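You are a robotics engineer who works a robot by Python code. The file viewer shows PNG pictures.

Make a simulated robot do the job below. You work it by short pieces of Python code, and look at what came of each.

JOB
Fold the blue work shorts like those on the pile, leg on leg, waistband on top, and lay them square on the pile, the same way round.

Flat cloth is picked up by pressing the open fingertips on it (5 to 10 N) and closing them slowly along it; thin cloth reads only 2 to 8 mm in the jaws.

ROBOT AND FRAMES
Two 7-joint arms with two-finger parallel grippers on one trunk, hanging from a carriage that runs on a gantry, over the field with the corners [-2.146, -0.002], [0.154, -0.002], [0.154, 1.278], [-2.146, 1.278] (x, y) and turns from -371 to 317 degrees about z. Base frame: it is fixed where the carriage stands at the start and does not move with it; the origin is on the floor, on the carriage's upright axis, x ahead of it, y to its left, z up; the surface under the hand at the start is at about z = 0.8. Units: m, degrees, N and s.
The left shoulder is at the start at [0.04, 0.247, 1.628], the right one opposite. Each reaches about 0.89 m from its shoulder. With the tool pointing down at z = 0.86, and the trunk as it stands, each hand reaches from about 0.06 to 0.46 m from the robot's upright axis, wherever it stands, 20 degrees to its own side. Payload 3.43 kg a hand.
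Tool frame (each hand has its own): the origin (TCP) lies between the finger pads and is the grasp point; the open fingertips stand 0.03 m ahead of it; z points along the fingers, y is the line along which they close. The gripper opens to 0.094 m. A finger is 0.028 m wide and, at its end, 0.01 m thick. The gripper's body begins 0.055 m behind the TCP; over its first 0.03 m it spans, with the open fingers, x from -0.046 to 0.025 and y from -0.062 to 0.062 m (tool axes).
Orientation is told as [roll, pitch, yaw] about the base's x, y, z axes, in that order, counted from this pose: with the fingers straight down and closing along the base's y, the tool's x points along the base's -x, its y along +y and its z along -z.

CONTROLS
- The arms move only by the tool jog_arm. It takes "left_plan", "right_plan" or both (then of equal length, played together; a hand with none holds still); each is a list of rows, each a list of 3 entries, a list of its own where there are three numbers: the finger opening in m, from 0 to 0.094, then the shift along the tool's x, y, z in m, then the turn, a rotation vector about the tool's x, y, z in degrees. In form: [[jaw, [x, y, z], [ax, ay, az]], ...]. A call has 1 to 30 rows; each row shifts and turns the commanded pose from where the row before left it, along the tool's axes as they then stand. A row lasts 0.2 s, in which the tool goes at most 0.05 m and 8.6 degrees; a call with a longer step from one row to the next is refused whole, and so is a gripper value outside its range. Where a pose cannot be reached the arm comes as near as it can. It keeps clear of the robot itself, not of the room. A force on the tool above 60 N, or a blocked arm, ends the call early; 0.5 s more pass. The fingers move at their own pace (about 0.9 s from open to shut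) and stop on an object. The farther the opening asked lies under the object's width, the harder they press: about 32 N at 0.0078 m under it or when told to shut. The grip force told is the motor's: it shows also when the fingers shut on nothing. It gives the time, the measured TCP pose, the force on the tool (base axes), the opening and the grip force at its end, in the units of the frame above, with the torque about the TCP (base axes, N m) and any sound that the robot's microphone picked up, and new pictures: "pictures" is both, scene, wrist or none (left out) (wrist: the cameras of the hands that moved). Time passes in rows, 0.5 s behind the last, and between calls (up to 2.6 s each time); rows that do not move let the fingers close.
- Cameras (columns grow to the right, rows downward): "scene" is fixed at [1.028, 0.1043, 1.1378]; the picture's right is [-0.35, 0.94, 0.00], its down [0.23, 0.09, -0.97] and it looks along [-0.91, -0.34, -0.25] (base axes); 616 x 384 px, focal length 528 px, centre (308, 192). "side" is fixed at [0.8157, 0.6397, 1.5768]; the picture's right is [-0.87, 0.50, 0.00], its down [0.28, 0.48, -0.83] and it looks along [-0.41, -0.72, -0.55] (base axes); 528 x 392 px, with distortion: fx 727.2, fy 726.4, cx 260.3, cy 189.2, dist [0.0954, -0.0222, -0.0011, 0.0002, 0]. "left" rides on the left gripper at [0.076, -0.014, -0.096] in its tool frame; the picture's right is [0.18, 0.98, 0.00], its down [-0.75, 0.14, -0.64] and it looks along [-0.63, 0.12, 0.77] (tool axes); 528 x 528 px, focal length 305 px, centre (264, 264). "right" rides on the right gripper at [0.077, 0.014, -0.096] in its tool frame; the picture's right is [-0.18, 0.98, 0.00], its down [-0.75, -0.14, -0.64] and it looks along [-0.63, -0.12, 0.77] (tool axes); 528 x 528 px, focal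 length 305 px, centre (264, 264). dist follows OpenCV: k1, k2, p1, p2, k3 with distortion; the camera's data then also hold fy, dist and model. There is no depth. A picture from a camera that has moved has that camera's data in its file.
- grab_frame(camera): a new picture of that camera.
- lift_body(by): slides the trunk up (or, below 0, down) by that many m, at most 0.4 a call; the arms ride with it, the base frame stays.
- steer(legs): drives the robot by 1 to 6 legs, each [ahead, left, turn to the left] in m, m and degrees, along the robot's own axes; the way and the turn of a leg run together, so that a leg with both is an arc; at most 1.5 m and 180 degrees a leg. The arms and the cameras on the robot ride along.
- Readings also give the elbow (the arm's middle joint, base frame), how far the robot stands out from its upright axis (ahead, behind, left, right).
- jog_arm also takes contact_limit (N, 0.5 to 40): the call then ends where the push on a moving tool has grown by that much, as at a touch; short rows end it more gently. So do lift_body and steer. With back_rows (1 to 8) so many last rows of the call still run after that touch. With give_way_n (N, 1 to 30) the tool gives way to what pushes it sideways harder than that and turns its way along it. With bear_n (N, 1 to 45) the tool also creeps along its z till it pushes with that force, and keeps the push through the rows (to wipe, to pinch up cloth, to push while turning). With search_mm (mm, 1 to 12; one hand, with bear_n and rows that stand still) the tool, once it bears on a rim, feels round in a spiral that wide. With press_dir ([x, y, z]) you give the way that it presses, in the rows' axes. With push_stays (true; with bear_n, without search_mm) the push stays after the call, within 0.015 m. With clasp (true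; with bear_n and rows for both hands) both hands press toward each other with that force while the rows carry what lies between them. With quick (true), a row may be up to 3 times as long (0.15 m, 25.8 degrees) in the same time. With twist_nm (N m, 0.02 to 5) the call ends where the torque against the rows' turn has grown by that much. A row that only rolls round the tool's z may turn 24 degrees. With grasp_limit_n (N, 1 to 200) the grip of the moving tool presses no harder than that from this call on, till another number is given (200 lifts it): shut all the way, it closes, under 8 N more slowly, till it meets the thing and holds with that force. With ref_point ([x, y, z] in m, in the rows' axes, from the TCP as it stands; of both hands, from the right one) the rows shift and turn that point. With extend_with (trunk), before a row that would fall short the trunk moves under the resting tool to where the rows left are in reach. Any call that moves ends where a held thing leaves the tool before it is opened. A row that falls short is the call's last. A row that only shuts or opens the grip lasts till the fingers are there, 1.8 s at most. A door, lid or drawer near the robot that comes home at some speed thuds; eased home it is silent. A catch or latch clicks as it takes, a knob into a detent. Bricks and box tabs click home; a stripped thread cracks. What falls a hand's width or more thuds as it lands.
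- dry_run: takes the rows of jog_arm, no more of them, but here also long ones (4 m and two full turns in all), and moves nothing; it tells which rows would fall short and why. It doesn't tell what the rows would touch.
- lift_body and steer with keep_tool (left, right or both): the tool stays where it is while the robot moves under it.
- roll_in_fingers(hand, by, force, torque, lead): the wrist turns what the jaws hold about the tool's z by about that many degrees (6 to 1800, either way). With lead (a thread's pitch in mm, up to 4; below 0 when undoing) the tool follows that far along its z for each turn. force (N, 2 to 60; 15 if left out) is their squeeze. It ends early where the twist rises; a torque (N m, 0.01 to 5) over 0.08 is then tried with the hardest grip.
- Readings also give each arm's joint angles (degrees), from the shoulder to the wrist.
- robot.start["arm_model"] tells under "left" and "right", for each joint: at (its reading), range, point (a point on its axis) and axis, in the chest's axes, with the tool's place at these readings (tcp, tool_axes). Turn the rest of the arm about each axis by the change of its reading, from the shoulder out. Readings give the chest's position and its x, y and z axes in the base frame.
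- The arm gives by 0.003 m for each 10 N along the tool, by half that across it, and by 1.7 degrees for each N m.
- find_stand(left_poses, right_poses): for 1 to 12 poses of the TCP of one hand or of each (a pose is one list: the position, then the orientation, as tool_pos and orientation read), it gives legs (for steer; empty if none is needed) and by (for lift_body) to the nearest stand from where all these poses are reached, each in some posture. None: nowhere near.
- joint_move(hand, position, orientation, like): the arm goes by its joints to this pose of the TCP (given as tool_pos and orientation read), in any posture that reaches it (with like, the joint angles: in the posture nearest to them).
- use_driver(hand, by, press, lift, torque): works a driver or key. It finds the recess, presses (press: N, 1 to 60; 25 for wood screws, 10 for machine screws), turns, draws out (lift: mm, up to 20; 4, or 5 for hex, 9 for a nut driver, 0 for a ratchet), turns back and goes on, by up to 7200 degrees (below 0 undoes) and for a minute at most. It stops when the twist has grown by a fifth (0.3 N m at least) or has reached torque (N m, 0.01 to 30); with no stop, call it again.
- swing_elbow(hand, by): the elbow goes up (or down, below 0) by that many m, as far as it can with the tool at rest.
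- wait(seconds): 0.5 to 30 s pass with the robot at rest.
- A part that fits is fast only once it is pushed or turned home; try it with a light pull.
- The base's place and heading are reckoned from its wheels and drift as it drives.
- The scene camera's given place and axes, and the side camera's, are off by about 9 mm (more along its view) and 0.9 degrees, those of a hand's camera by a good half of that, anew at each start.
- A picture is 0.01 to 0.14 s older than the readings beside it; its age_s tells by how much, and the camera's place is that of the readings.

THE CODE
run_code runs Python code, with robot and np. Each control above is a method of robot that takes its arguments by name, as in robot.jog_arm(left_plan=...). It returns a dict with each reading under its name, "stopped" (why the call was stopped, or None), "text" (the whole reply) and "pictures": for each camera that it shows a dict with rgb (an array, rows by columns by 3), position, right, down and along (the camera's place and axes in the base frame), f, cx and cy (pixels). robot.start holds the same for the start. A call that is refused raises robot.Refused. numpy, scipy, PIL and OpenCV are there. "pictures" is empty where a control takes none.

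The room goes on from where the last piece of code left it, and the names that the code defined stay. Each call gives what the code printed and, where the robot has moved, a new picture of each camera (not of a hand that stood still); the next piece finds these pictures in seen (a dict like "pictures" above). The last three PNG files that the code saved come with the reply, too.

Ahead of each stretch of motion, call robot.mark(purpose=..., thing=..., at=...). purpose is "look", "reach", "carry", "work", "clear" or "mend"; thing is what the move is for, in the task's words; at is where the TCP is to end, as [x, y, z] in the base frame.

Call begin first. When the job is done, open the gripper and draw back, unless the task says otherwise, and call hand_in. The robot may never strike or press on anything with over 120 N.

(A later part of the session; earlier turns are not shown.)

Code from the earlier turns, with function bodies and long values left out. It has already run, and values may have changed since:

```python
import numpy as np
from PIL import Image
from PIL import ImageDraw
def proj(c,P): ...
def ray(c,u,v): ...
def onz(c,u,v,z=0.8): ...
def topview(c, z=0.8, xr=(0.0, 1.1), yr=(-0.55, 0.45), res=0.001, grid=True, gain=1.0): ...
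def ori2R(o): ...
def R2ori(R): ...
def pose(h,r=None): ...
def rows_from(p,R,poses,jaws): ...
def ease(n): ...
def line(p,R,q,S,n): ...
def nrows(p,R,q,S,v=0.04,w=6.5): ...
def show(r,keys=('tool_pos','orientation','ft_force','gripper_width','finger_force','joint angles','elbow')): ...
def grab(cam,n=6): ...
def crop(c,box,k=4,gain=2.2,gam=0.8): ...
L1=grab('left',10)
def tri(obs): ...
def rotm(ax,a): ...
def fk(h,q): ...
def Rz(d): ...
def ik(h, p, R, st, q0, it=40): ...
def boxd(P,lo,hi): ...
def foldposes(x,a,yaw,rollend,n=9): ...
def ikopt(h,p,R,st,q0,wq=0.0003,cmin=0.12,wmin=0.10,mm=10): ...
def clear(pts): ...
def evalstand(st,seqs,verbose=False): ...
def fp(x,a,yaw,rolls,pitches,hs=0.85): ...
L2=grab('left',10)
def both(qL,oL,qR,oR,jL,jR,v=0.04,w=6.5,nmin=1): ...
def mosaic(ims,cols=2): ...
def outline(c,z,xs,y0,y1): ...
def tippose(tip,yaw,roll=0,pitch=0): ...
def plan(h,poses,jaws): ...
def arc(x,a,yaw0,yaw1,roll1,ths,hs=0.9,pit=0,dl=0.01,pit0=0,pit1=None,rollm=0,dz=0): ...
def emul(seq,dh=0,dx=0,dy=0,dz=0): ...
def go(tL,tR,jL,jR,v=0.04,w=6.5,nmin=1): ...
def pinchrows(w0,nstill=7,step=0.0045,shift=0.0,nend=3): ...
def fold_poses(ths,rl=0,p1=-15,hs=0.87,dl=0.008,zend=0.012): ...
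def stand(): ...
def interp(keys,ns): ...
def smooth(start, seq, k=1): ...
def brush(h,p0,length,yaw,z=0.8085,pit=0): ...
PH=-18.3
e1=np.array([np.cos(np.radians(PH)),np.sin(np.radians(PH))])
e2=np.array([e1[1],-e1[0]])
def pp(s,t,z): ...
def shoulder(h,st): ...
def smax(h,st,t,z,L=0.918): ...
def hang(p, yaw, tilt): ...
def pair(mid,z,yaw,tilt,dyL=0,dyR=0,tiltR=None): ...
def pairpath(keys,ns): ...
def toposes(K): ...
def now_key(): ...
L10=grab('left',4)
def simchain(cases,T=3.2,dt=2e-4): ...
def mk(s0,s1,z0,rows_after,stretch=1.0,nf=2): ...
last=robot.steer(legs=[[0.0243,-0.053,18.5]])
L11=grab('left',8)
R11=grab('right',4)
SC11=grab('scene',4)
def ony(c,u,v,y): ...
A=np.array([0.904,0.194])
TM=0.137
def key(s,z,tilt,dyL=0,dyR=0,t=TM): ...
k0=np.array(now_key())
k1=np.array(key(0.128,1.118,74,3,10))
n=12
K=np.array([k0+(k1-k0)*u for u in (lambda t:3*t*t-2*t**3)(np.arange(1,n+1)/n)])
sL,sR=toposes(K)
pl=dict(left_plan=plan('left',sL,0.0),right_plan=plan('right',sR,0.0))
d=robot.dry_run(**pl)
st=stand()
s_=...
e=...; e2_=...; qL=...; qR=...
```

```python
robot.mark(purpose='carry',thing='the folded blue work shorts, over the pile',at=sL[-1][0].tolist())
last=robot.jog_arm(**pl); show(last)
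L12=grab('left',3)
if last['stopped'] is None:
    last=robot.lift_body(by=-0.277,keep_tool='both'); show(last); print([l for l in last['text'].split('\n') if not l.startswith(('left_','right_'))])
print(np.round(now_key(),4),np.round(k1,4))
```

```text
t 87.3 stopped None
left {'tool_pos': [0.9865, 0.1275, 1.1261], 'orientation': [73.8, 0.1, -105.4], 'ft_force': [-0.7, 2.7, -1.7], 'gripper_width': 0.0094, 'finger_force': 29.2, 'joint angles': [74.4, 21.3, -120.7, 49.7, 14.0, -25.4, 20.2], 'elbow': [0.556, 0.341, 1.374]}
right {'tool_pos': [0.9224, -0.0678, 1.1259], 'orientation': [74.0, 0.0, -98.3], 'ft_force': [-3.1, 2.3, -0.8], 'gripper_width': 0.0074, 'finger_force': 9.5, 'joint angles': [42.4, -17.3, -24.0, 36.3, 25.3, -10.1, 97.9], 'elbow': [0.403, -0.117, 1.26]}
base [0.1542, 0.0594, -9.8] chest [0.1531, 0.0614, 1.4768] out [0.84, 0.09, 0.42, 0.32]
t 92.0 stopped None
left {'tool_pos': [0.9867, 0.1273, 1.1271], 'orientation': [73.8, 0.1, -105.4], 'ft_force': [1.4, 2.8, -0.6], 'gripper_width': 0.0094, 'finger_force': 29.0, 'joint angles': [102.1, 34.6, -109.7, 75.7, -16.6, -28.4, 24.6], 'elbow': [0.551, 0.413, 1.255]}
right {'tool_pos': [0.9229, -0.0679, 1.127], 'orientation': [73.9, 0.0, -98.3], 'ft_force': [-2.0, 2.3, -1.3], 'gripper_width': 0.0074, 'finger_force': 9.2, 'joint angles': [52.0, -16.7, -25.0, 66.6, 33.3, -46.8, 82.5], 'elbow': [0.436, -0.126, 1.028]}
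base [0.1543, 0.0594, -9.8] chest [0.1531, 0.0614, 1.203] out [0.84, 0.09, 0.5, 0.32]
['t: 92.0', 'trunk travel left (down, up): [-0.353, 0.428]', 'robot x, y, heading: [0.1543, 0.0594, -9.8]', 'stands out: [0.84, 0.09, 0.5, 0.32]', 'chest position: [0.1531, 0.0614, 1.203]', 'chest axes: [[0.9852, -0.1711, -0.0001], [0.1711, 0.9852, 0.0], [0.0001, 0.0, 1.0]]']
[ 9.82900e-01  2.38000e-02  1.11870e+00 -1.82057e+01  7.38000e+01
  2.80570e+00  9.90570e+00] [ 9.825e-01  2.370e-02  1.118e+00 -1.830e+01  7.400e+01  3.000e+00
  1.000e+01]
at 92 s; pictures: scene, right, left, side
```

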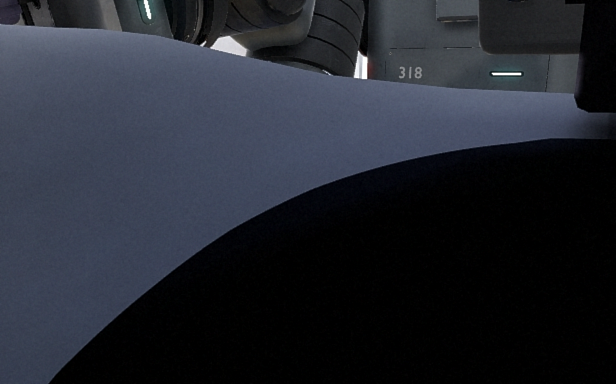

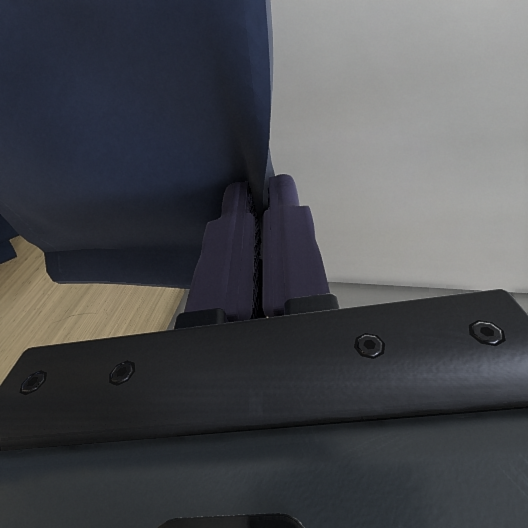

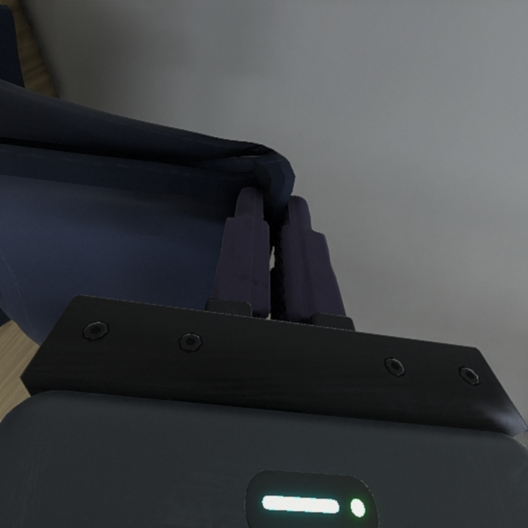

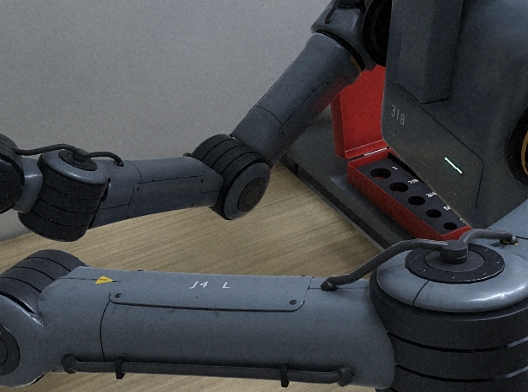

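```python
designs={'a':(0.128,0.226,1.118,[(0,-0.02),(0,-0.06)]),'b':(0.128,0.226,1.118,[(0,-0.026),(0,-0.062)]),'c':(0.128,0.226,1.118,[(0,-0.014),(0,-0.062)]),
 'd':(0.128,0.226,1.118,[(0.004,-0.02),(0.002,-0.066)]),'e':(0.128,0.226,1.118,[(0.004,-0.012),(0.002,-0.058)])}
var=[dict(L=L,c=c,mu=0.5,tau=tau,st=s_,wall=0.32) for L in (0.25,0.266) for c in (0.016,0.028) for tau,s_ in ((0.04,1),(0.1,1),(0.07,1.5))]
cases=[{**v,**mk(*dsg,stretch=v['st'])} for dsg in designs.values() for v in var]
rec=simchain(cases,T=3.0)
im=Image.new('RGB',(12*150,len(designs)*260),'white'); dr=ImageDraw.Draw(im)
for i,nm in enumerate(designs):
    print(nm,'end',rec[-1,i*12:(i+1)*12,-1,0].round(3).tolist())
    for j in range(12):
        tf=lambda P:[(j*150+(p[0]-0.15)*750,i*260+(1.12-p[1])*750) for p in P]
        dr.line(tf([(0.15,0.836),(0.275,0.836),(0.275,0.8),(0.34,0.8)]),fill='gray'); dr.line(tf(rec[-1,i*12+j]),fill='blue'); dr.line(tf(rec[:,i*12+j,-1]),fill='red')
im.save('t.png')
for smx in (0.226,0.23,0.235):
    K=[key(0.177,1.118,76,3,10),key(0.226,1.118,78,3,10),key(smx,1.10,78,3,10),key(smx-0.002,1.056,78,3,10),key(smx-0.012,1.025,74,3,10),key(0.18,0.99,68,2,8),key(0.12,0.94,60,0,4),key(0.02,0.858,48,0,0)]
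    sL,sR=toposes(K); d=robot.dry_run(left_plan=plan('left',sL,0.0),right_plan=plan('right',sR,0.0)); print(smx,d['text'])
print({k:v for k,v in d.items() if k not in('text','pictures')})
```

```text
a end [0.273, 0.272, 0.249, 0.278, 0.274, 0.274, 0.284, 0.28, 0.274, 0.284, 0.283, 0.283]
b end [0.274, 0.273, 0.27, 0.279, 0.275, 0.274, 0.284, 0.28, 0.28, 0.285, 0.283, 0.283]
c end [0.273, 0.272, 0.249, 0.279, 0.274, 0.262, 0.284, 0.28, 0.274, 0.285, 0.283, 0.283]
d end [0.279, 0.274, 0.272, 0.28, 0.28, 0.276, 0.285, 0.28, 0.28, 0.295, 0.295, 0.284]
e end [0.273, 0.272, 0.25, 0.274, 0.274, 0.262, 0.28, 0.28, 0.275, 0.284, 0.282, 0.282]
0.226 every row is in reach
0.23 every row is in reach
0.235 every row is in reach
{'stopped': None, 'every row is in reach': ''}
at 93 s; pictures: scene, side, t.png
```

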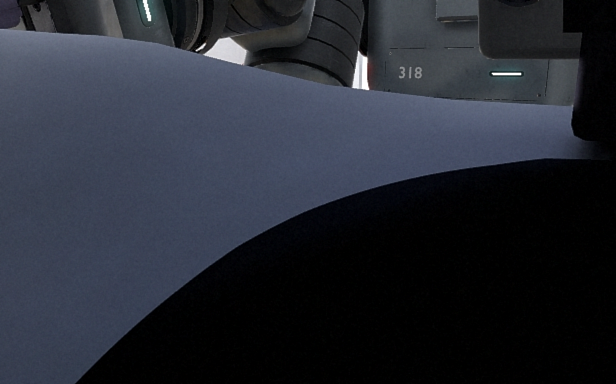

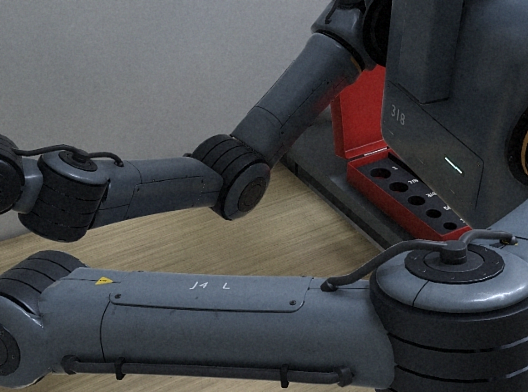

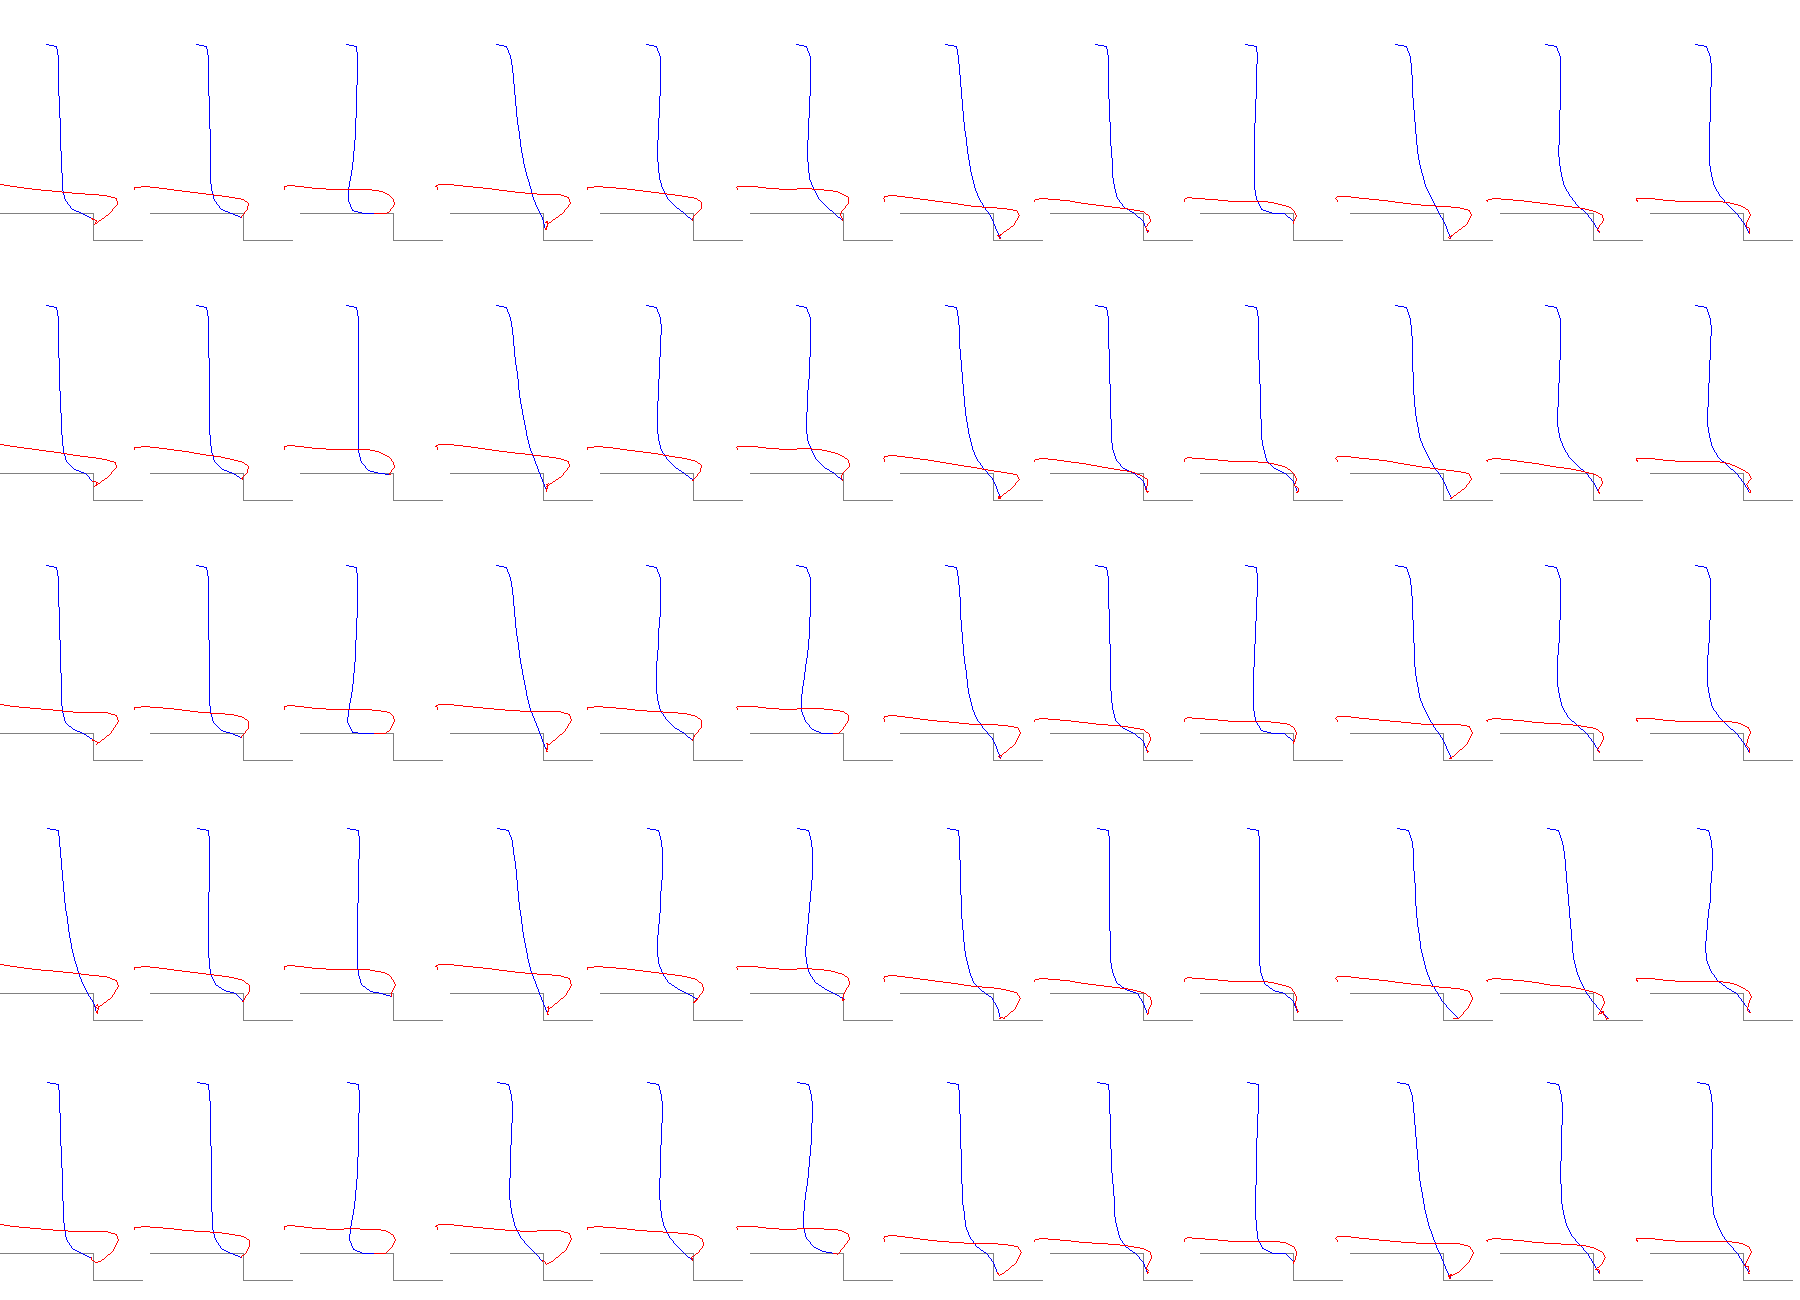

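```python
K=[key(0.1772,1.118,75.5,3,10),key(0.226,1.118,77,3,10),key(0.23,1.097,77.5,3,10),key(0.229,1.057,77.5,3,10)]
sL,sR=toposes(K); pl=dict(left_plan=plan('left',sL,0.0),right_plan=plan('right',sR,0.0))
print([round(float(np.linalg.norm(r_[1])),4) for r_ in pl['left_plan']+pl['right_plan']])
robot.mark(purpose='carry',thing='the folded blue work shorts, onto the pile',at=toposes([key(0.02,0.858,48)])[0][0][0].tolist())
t_before=last['t']
last=robot.jog_arm(**pl); show(last)
fl=[robot.grab_frame(camera='left')['pictures']['left']['rgb'] for i in range(24)]
mosaic([Image.fromarray(f[:360,:330]).point(lambda v:min(255,int(v*2.5))) for f in fl[::3]],4).save('t.png')
```

```text
[0.0488, 0.0486, 0.0216, 0.04, 0.0484, 0.0486, 0.0216, 0.04]
t 94.2 stopped None
left {'tool_pos': [1.0824, 0.0956, 1.0635], 'orientation': [77.6, 0.1, -105.3], 'ft_force': [0.3, 2.7, -1.6], 'gripper_width': 0.0094, 'finger_force': 28.7, 'joint angles': [87.8, 11.5, -110.6, 30.1, -3.9, -10.8, 20.2], 'elbow': [0.574, 0.277, 1.177]}
right {'tool_pos': [1.0175, -0.1005, 1.0638], 'orientation': [77.6, 0.1, -98.1], 'ft_force': [-2.5, 2.2, -1.5], 'gripper_width': 0.0074, 'finger_force': 9.2, 'joint angles': [72.7, -16.6, -29.5, 16.9, 16.2, -19.2, 113.4], 'elbow': [0.479, -0.132, 1.131]}
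base [0.1543, 0.0594, -9.8] chest [0.1536, 0.0612, 1.2002] out [0.94, 0.09, 0.36, 0.32]
at 95 s; pictures: scene, right, left, side, t.png
```

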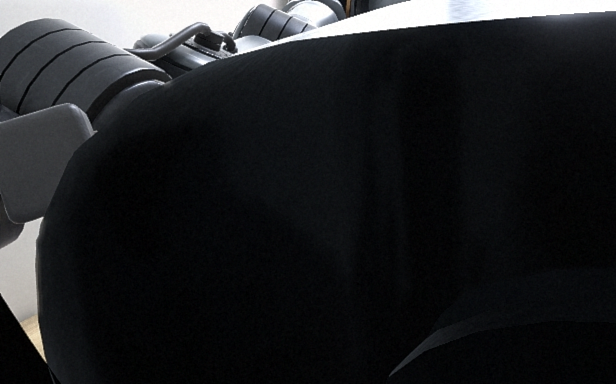

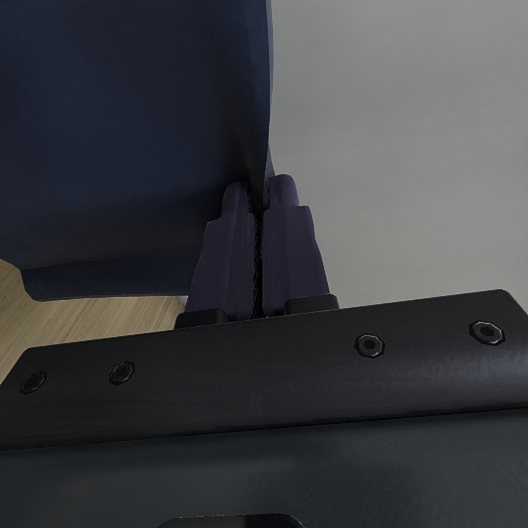

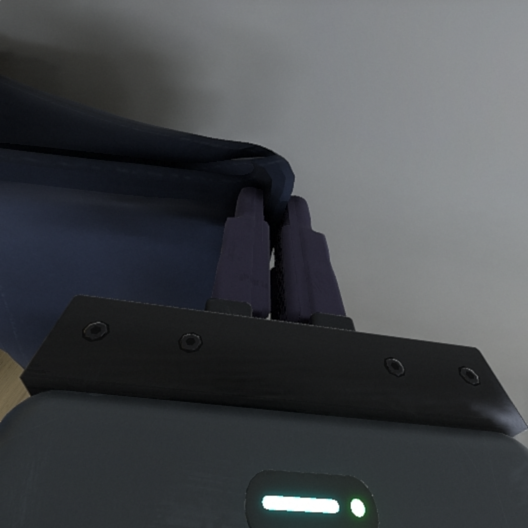

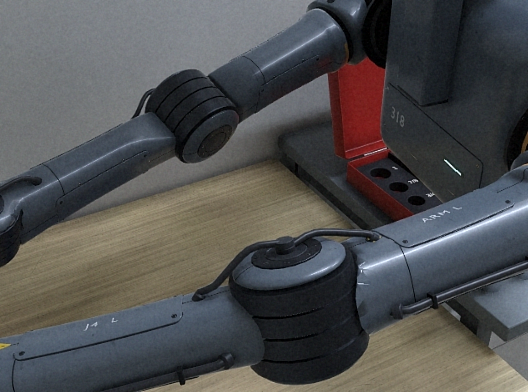

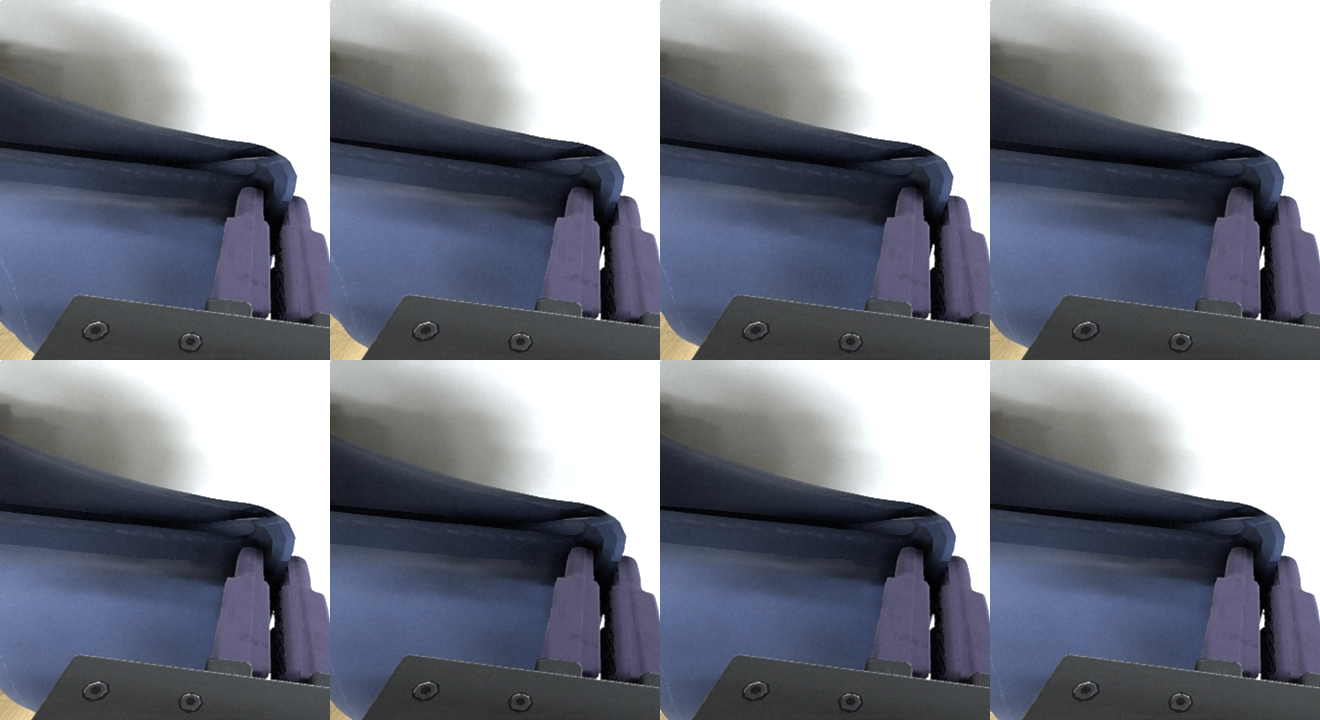

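```python
K=pairpath([key(0.229,1.057,77.5,3,10),key(0.224,1.036,75,3,10),key(0.202,1.018,71,2.5,9),key(0.166,0.99,63,1,6),key(0.13,0.957,54,0,3)],[2,2,3,3])
sL,sR=toposes(K); pl=dict(left_plan=plan('left',sL,0.0),right_plan=plan('right',sR,0.0))
d=robot.dry_run(**pl); print(d['text'])
if 'every row' in d['text']:
    last=robot.jog_arm(**pl); show(last)
    L13=grab('left',8); R13=grab('right',6)
    mosaic([crop(L13,(0,0,330,360),3,3.0).rotate(90,expand=True),crop(R13,(0,0,330,360),3,3.0).rotate(90,expand=True)],2).save('a.png')
```

```text
every row is in reach
t 99.5 stopped None
left {'tool_pos': [0.9924, 0.127, 0.9736], 'orientation': [54.0, -0.2, -108.0], 'ft_force': [1.3, 1.9, 0.5], 'gripper_width': 0.0097, 'finger_force': 29.6, 'joint angles': [92.6, 26.1, -110.4, 59.0, -26.1, -12.9, 25.5], 'elbow': [0.568, 0.364, 1.203]}
right {'tool_pos': [0.9289, -0.0663, 0.9735], 'orientation': [53.9, 0.0, -105.3], 'ft_force': [-2.0, 0.9, -1.1], 'gripper_width': 0.007, 'finger_force': 8.2, 'joint angles': [55.7, -14.2, -34.6, 46.8, 26.1, -56.4, 107.3], 'elbow': [0.446, -0.137, 1.039]}
base [0.1542, 0.0594, -9.8] chest [0.1531, 0.0612, 1.1997] out [0.85, 0.09, 0.45, 0.32]
at 100 s; pictures: scene, right, left, side
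```

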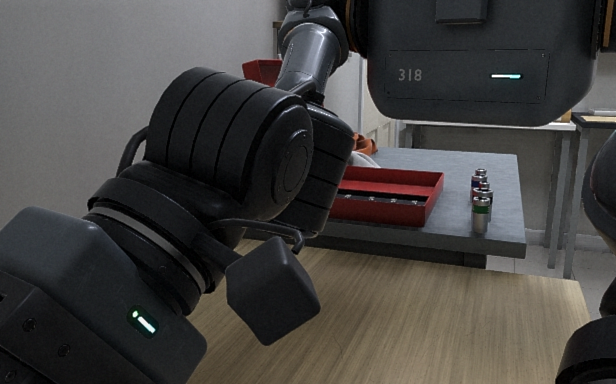

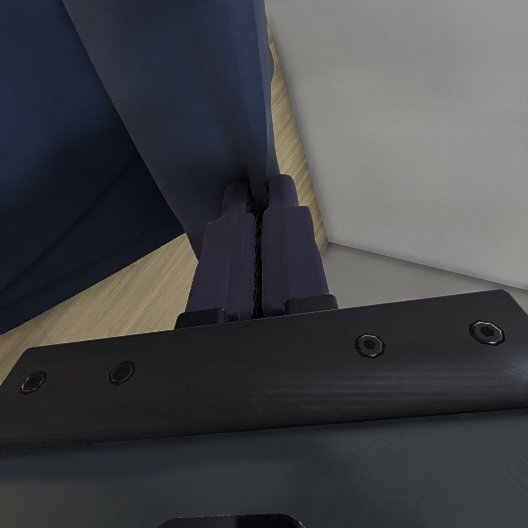

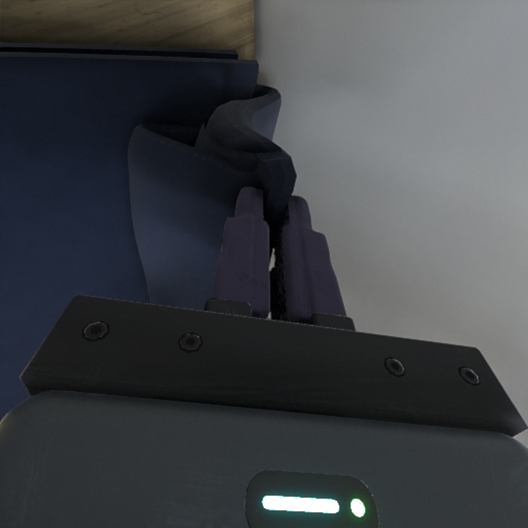

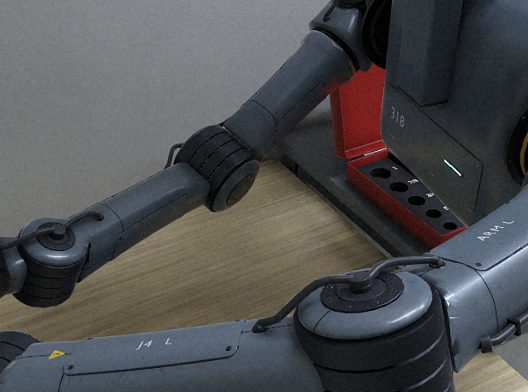

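View /workdir/runs/start0/a.png

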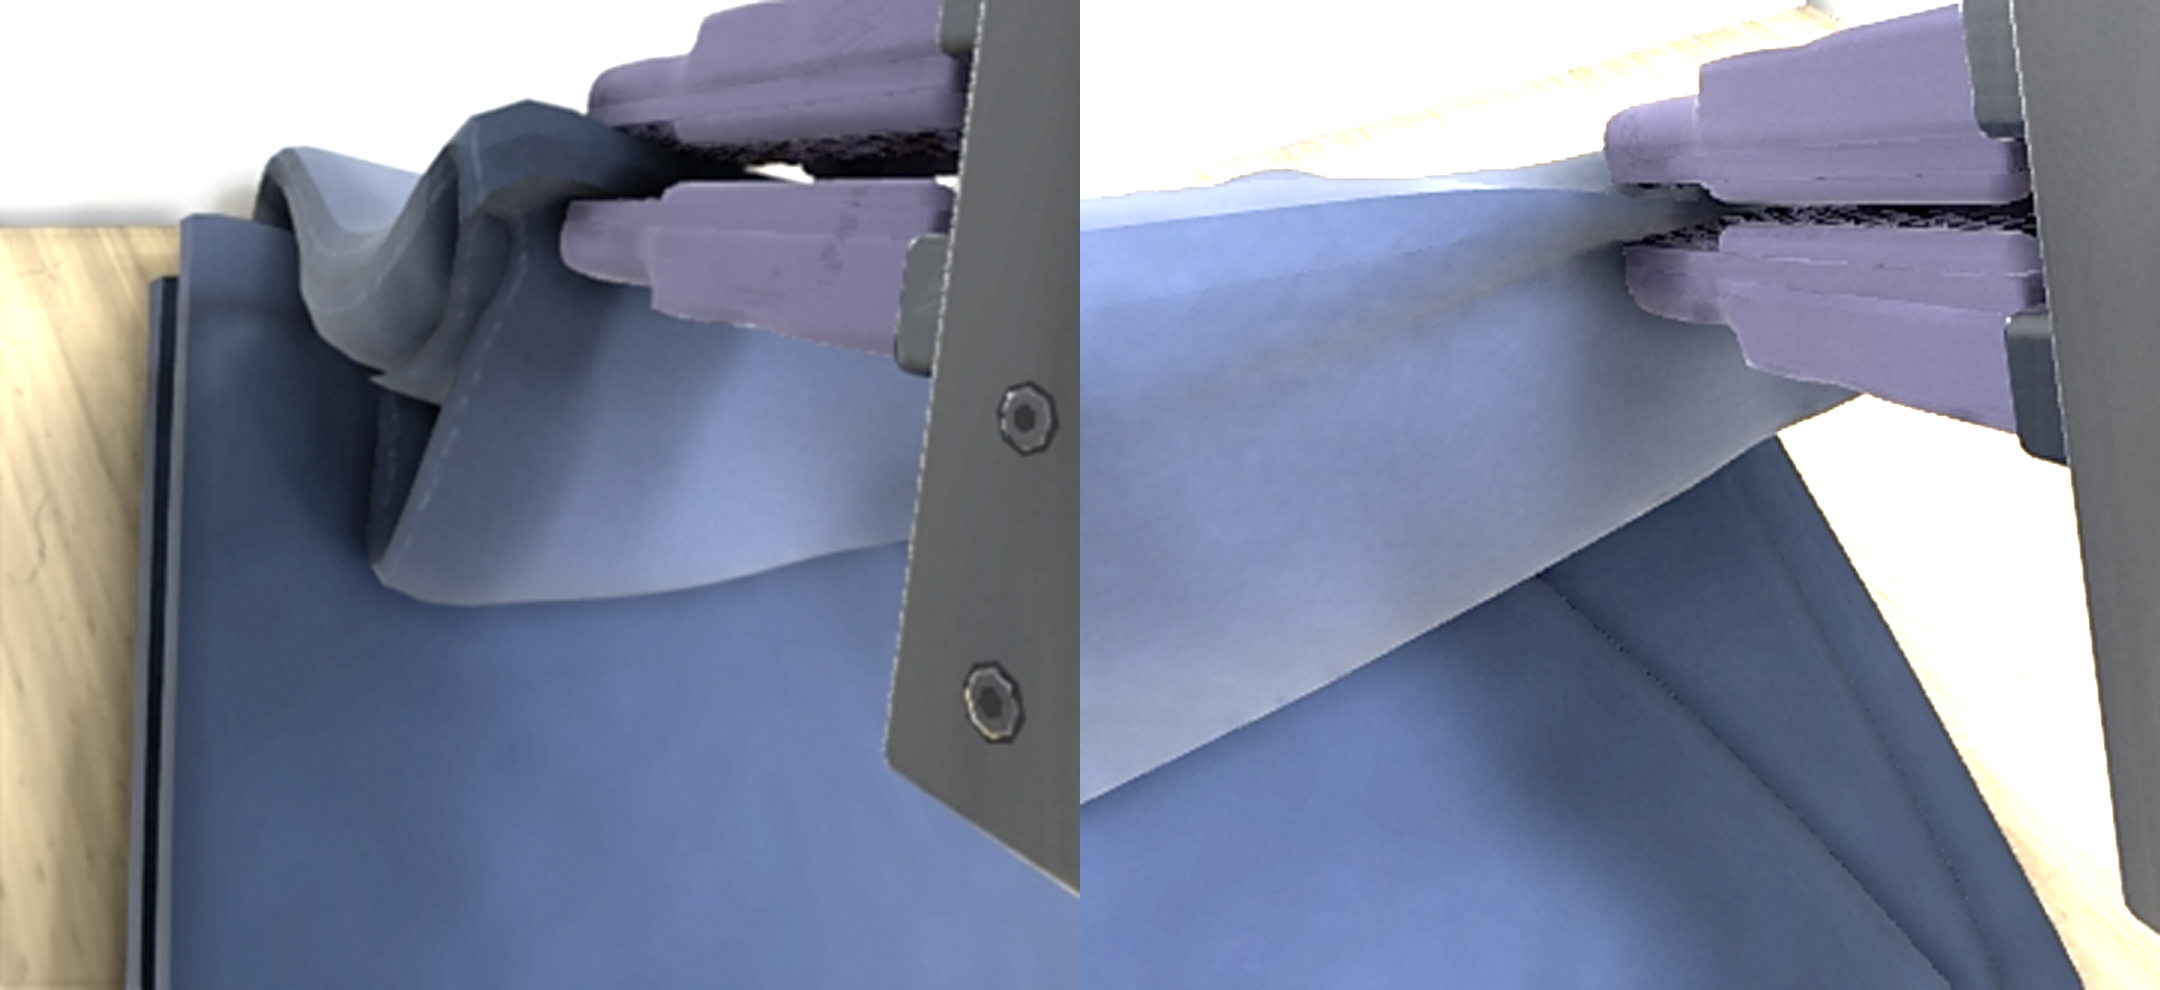

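```python
def st_(P): d=np.array(P[:2])-A; return np.round([d@e1,d@e2,P[2]],3).tolist()
def unrot(x,y): return 330-y/3,x/3
for nm,xy,zs in [('pile waist corner',(183,214),(0.836,0.845)),('pile straight edge near',(172,980),(0.836,0.845)),('waist loop bottom',(255,220),(0.84,0.85)),('waist loop top',(297,147),(0.87,0.885)),('waist edge dip',(345,355),(0.86,0.88)),
   ('hem inner corner',(372,378),(0.845,0.86)),('leg bulge edge',(378,575),(0.85,0.865)),('leg bulge',(470,603),(0.85,0.865)),('leg bulge mid',(900,540),(0.85,0.865))]:
    print(nm,[st_(onz(L13,*unrot(*xy),z)) for z in zs])
for nm,xy,zs in [('leg bulge',(1082-1080,802),(0.845,0.86)),('leg bulge',(1540-1080,575),(0.845,0.86)),('leg bulge',(1775-1080,435),(0.84,0.855)),('pile edge',(1775-1080,440),(0.825,)),('pile edge',(2085-1080,985),(0.825,))]:
    print('R',nm,[st_(onz(R13,*unrot(*xy),z)) for z in zs])
print(st_(pose('left')[0]+0.03*pose('left')[1][:,2]),st_(pose('right')[0]+0.03*pose('right')[1][:,2]))
```

```text
pile waist corner [[0.274, -0.007, 0.836], [0.261, -0.009, 0.845]]
pile straight edge near [[0.085, -0.004, 0.836], [0.081, -0.006, 0.845]]
waist loop bottom [[0.271, 0.01, 0.84], [0.257, 0.007, 0.85]]
waist loop top [[0.266, 0.013, 0.87], [0.241, 0.007, 0.885]]
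waist edge dip [[0.194, 0.022, 0.86], [0.172, 0.014, 0.88]]
hem inner corner [[0.202, 0.034, 0.845], [0.187, 0.028, 0.86]]
leg bulge edge [[0.14, 0.027, 0.85], [0.129, 0.021, 0.865]]
leg bulge [[0.132, 0.045, 0.85], [0.122, 0.037, 0.865]]
leg bulge mid [[0.14, 0.184, 0.85], [0.13, 0.164, 0.865]]
R leg bulge [[0.134, 0.14, 0.845], [0.127, 0.142, 0.86]]
R leg bulge [[0.142, 0.218, 0.845], [0.133, 0.214, 0.86]]
R leg bulge [[0.158, 0.29, 0.84], [0.149, 0.281, 0.855]]
R pile edge [[0.166, 0.299, 0.825]]
R pile edge [[0.021, 0.288, 0.825]]
[0.129, 0.036, 0.956] [0.13, 0.238, 0.956]
at 100 s; pictures: none, as the robot has not moved
```

```python
K=pairpath([key(0.13,0.957,54,0,3),key(0.085,0.918,52,0,2,TM-0.002),key(0.04,0.877,51,0,0,TM-0.004),key(0.022,0.863,50,0,0,TM-0.004),key(0.014,0.859,50,0,0,TM-0.004)],[4,4,2,2])
sL,sR=toposes(K); pl=dict(left_plan=plan('left',sL,0.0),right_plan=plan('right',sR,0.0))
d=robot.dry_run(**pl); print(d['text'])
st=stand(); qR=last['right_joint angles']
for b in sR: qR,e2_,er2,pr_=ik('right',*b,st,qR)
print(pr_[3].round(3))
if 'every row' in d['text'] and pr_[3][2]>0.92:
    last=robot.jog_arm(**pl); show(last)
    L14=grab('left',8); R14=grab('right',6)
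    mosaic([crop(L14,(0,0,380,360),2.6,3.0).rotate(90,expand=True),crop(R14,(0,0,380,360),2.6,3.0).rotate(90,expand=True)],2).save('b.png')
```

```text
every row is in reach
[ 0.387 -0.15   0.958]
t 102.4 stopped None
left {'tool_pos': [0.8865, 0.1672, 0.8791], 'orientation': [50.1, 0.1, -108.5], 'ft_force': [5.3, 3.2, -0.9], 'gripper_width': 0.0097, 'finger_force': 29.9, 'joint angles': [88.7, 40.3, -115.2, 84.6, -20.5, -26.0, 26.2], 'elbow': [0.541, 0.444, 1.181]}
right {'tool_pos': [0.8228, -0.0253, 0.8799], 'orientation': [50.2, -0.2, -108.2], 'ft_force': [-0.3, 0.4, -0.2], 'gripper_width': 0.007, 'finger_force': 8.4, 'joint angles': [40.0, -9.2, -51.1, 65.3, 44.8, -64.6, 105.2], 'elbow': [0.388, -0.15, 0.96]}
base [0.1543, 0.0594, -9.8] chest [0.1535, 0.0613, 1.2004] out [0.74, 0.09, 0.53, 0.31]
at 102 s; pictures: scene, right, left, side, b.png
```

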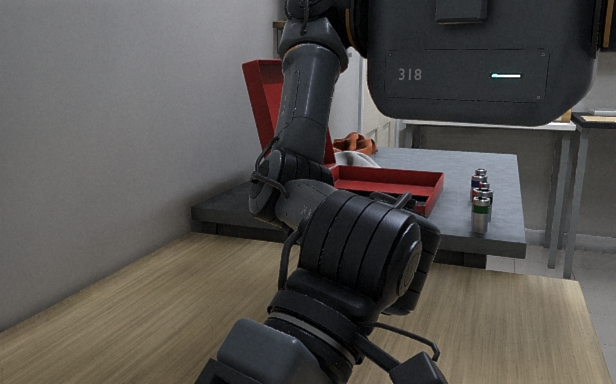

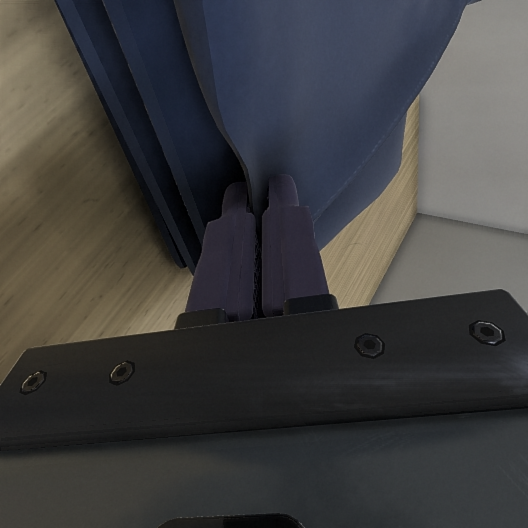

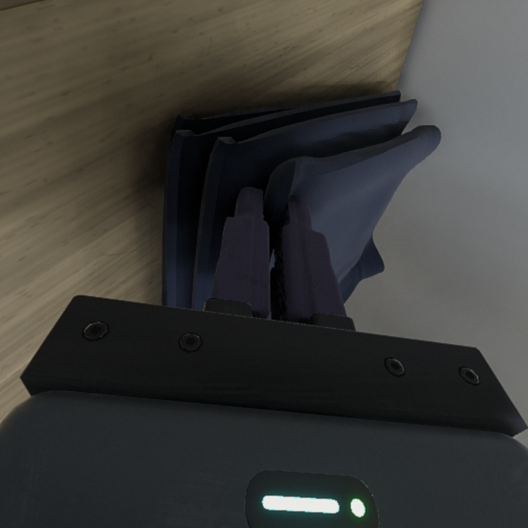

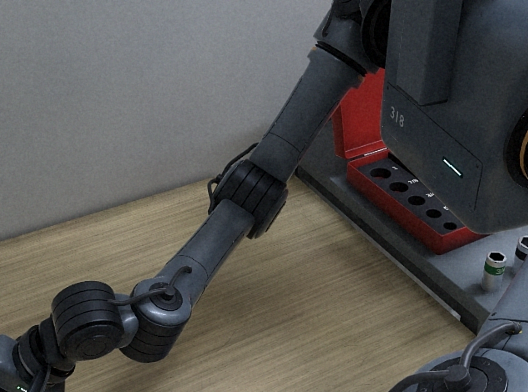

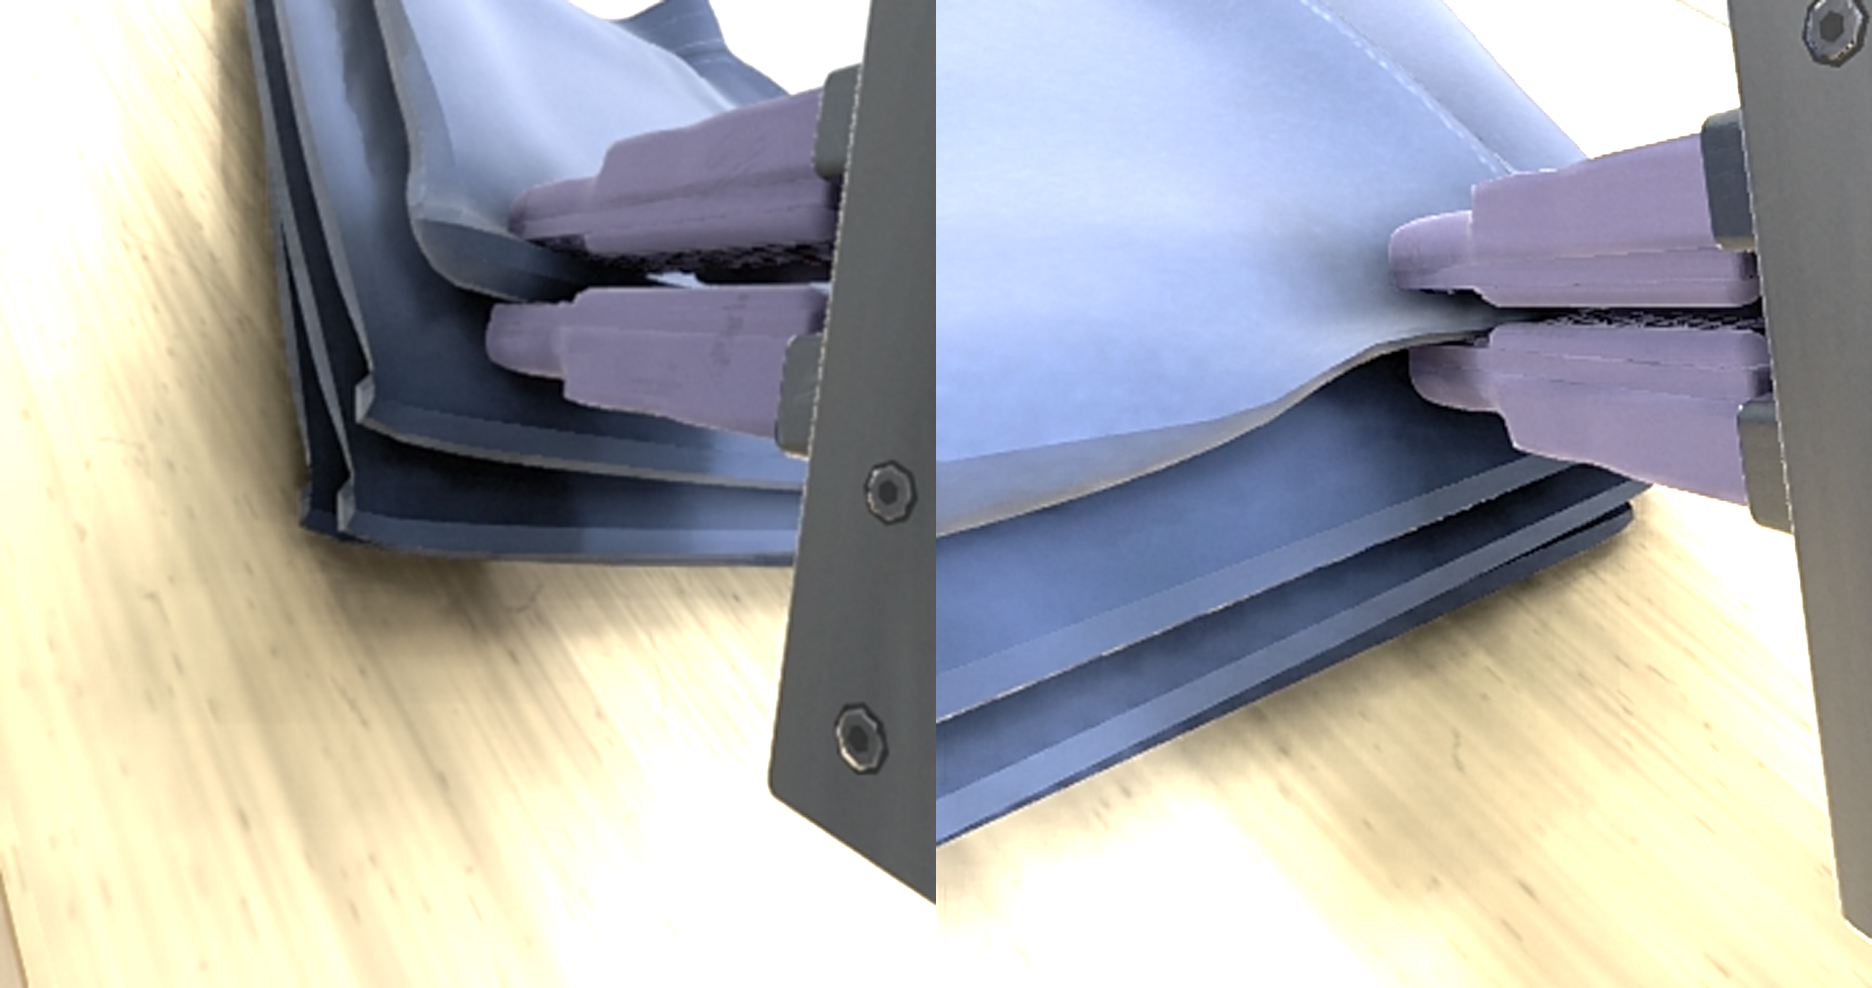

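```python
def un2(x,y): return 380-y/2.6,x/2.6
X,e=tri([(L14,un2(366,385)),(L2,(826/2.4,163/2.4)),(L1,(420,157))]); print('top near corner',st_(X),np.round(e,4))
for z in (0.83,0.838):
    print(z,'L near edge',[st_(onz(L14,*un2(*p),z)) for p in [(362,420),(560,470),(790,490)]],'side',[st_(onz(L14,*un2(*p),z)) for p in [(368,370),(310,170),(275,5)]])
    print(z,'R near edge',[st_(onz(R14,*un2(p[0]-936,p[1]),z)) for p in [(938,720),(1250,590),(1560,472)]])
for z in (0.848,0.856):
    print(z,'ours L',[st_(onz(L14,*un2(*p),z)) for p in [(450,280),(412,215),(395,100),(376,5)]],'ours R fold',[st_(onz(R14,*un2(p[0]-936,p[1]),z)) for p in [(938,533),(1150,470),(1300,392)]])
print('pile waist corner',st_(onz(L14,417,101,0.84)),'our waist loop',[st_(onz(L14,435,128,z)) for z in (0.85,0.86,0.87)])
crop(L14,(130,60,460,330),4,3.5).rotate(90,expand=True).save('b.png')
```

```text
top near corner [-0.001, -0.004, 0.845] [0.0026 0.0028 0.0015]
0.83 L near edge [[0.01, 0.002, 0.83], [0.001, 0.039, 0.83], [-0.001, 0.105, 0.83]] side [[0.024, 0.005, 0.83], [0.093, 0.001, 0.83], [0.195, -0.001, 0.83]]
0.83 R near edge [[-0.007, 0.146, 0.83], [-0.006, 0.183, 0.83], [-0.007, 0.242, 0.83]]
0.838 L near edge [[0.002, -0.002, 0.838], [-0.006, 0.032, 0.838], [-0.008, 0.093, 0.838]] side [[0.015, 0.001, 0.838], [0.079, -0.003, 0.838], [0.172, -0.005, 0.838]]
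0.838 R near edge [[-0.011, 0.147, 0.838], [-0.01, 0.181, 0.838], [-0.011, 0.237, 0.838]]
0.848 ours L [[0.032, 0.015, 0.848], [0.053, 0.012, 0.848], [0.109, 0.017, 0.848], [0.179, 0.023, 0.848]] ours R fold [[0.007, 0.15, 0.848], [0.008, 0.173, 0.848], [0.015, 0.197, 0.848]]
0.856 ours L [[0.02, 0.009, 0.856], [0.039, 0.006, 0.856], [0.089, 0.011, 0.856], [0.153, 0.016, 0.856]] ours R fold [[0.001, 0.151, 0.856], [0.002, 0.172, 0.856], [0.008, 0.194, 0.856]]
pile waist corner [0.269, -0.004, 0.84] our waist loop [[0.367, 0.029, 0.85], [0.31, 0.019, 0.86], [0.253, 0.01, 0.87]]
at 102 s; pictures: b.png
```

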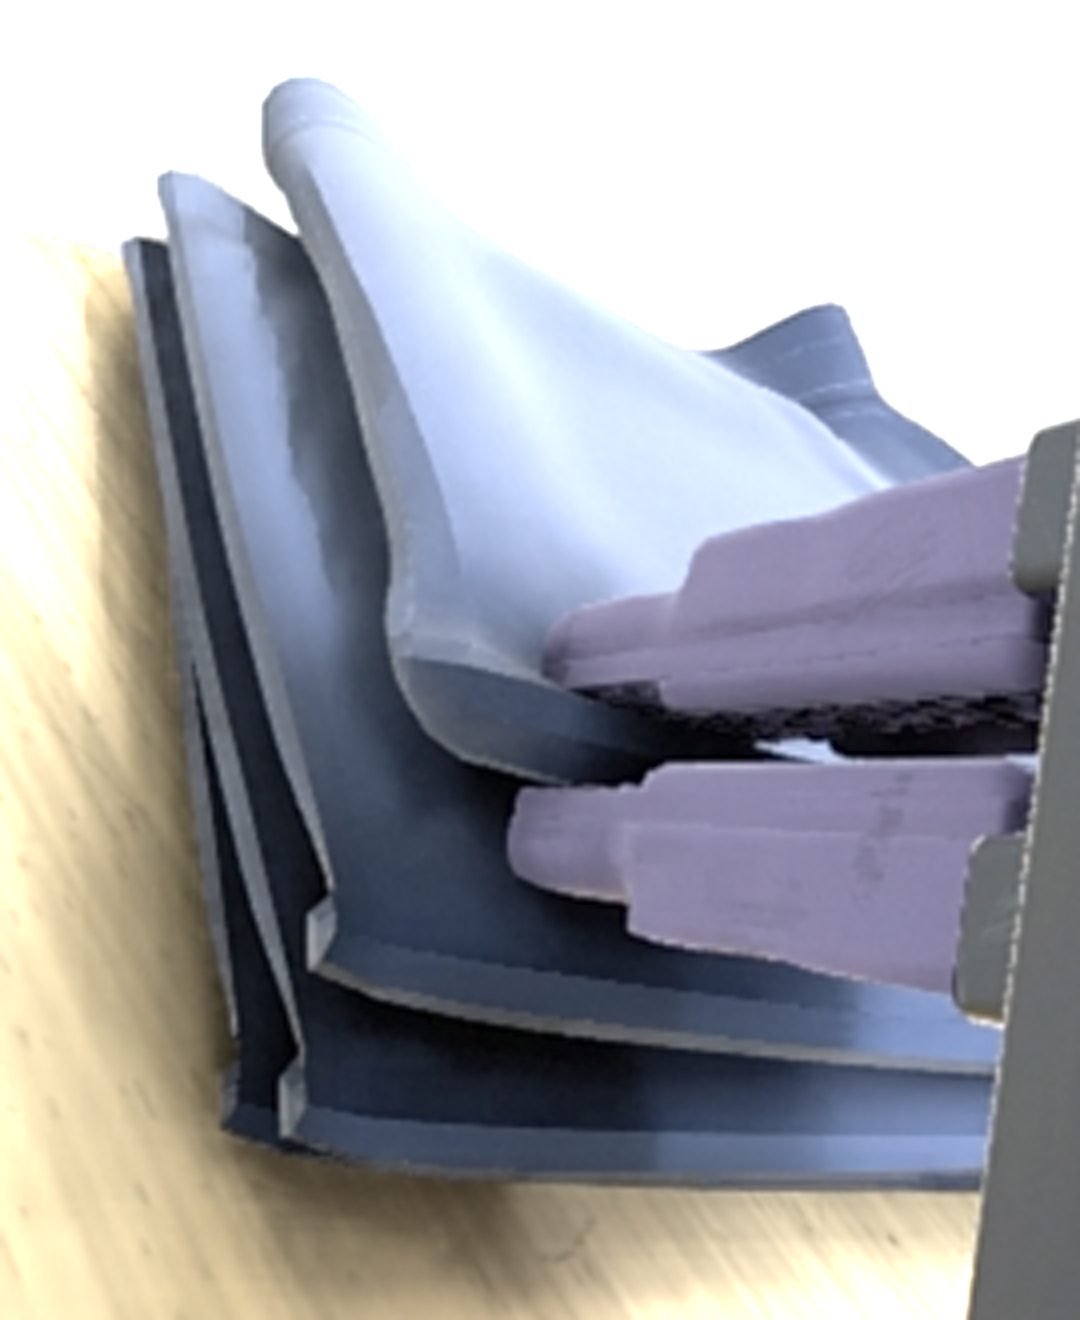

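```python
def release(h,yaw_end,side):
    p,R=pose(h); seq=[(p+R[:,1]*0.00175*(i+1),R) for i in range(4)]; p=seq[-1][0]; b=np.r_[-e1,0]; up=np.array([0,0,1.])
    seq+=[(p+b*d+up*z,R) for d,z in ((0.008,0.001),(0.022,0.003),(0.038,0.007))]
    tip=seq[-1][0]+0.03*R[:,2]+b*0.035+up*0.05+np.r_[-e2,0]*side
    seq+=line(*seq[-1],*hang(tip,yaw_end,42),4)
    return seq
sL=release('left',-6,0.04); sR=release('right',-8,0.0); jw=[0.04]*9+[0.094]*2
pl=dict(left_plan=plan('left',sL,jw),right_plan=plan('right',sR,jw))
d=robot.dry_run(**pl); print(d['text'])
st=stand(); qR=last['right_joint angles']
for b in sR: qR,e2_,er2,pr_=ik('right',*b,st,qR)
print(pr_[3].round(3))
if 'every row' in d['text'] and pr_[3][2]>0.91:
    robot.mark(purpose='clear',thing='the folded blue work shorts on the pile',at=(sL[-1][0]+[0,0,0.17]).tolist())
    last=robot.jog_arm(**pl); show(last)
    L15=grab('left',5); R15=grab('right',5)
    last=robot.lift_body(by=0.17); show(last)
    L16=grab('left',8); R16=grab('right',8)
    mosaic([crop(c,(0,0,400,330),2.3,3.0).rotate(90,expand=True) for c in (L15,R15)],2).save('a.png')
    mosaic([crop(c,(0,0,400,330),2.3,3.0).rotate(90,expand=True) for c in (L16,R16)],2).save('b.png')
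```

```text
every row is in reach
[ 0.386 -0.184  0.955]
t 105.4 stopped None
left {'tool_pos': [0.835, 0.2221, 0.9446], 'orientation': [41.9, -0.1, -96.1], 'ft_force': [1.9, 2.1, 0.5], 'gripper_width': 0.094, 'finger_force': 0.0, 'joint angles': [97.8, 48.0, -109.5, 98.3, -48.5, -29.6, 47.0], 'elbow': [0.518, 0.483, 1.224]}
right {'tool_pos': [0.7593, -0.0082, 0.9449], 'orientation': [41.7, 0.3, -98.1], 'ft_force': [-0.7, 0.2, -0.8], 'gripper_width': 0.0936, 'finger_force': 0.1, 'joint angles': [39.9, -3.8, -52.8, 86.8, 50.8, -86.3, 90.9], 'elbow': [0.386, -0.181, 0.954]}
base [0.1542, 0.0594, -9.8] chest [0.1533, 0.0613, 1.2] out [0.71, 0.09, 0.56, 0.31]
t 108.1 stopped None
left {'tool_pos': [0.8354, 0.2216, 1.1132], 'orientation': [41.9, -0.1, -96.1], 'ft_force': [2.8, 1.8, 1.5], 'gripper_width': 0.094, 'finger_force': 0.0, 'joint angles': [98.0, 47.8, -110.0, 98.2, -48.3, -29.5, 47.1], 'elbow': [0.519, 0.482, 1.394]}
right {'tool_pos': [0.7597, -0.0086, 1.1141], 'orientation': [41.7, 0.3, -98.1], 'ft_force': [-1.5, 1.2, -1.2], 'gripper_width': 0.0936, 'finger_force': 0.0, 'joint angles': [39.9, -3.6, -52.7, 87.0, 49.2, -86.3, 92.4], 'elbow': [0.385, -0.182, 1.123]}
base [0.1542, 0.0594, -9.8] chest [0.1532, 0.0613, 1.3692] out [0.71, 0.09, 0.56, 0.31]
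at 108 s; pictures: scene, right, left, side, a.png, b.png
```

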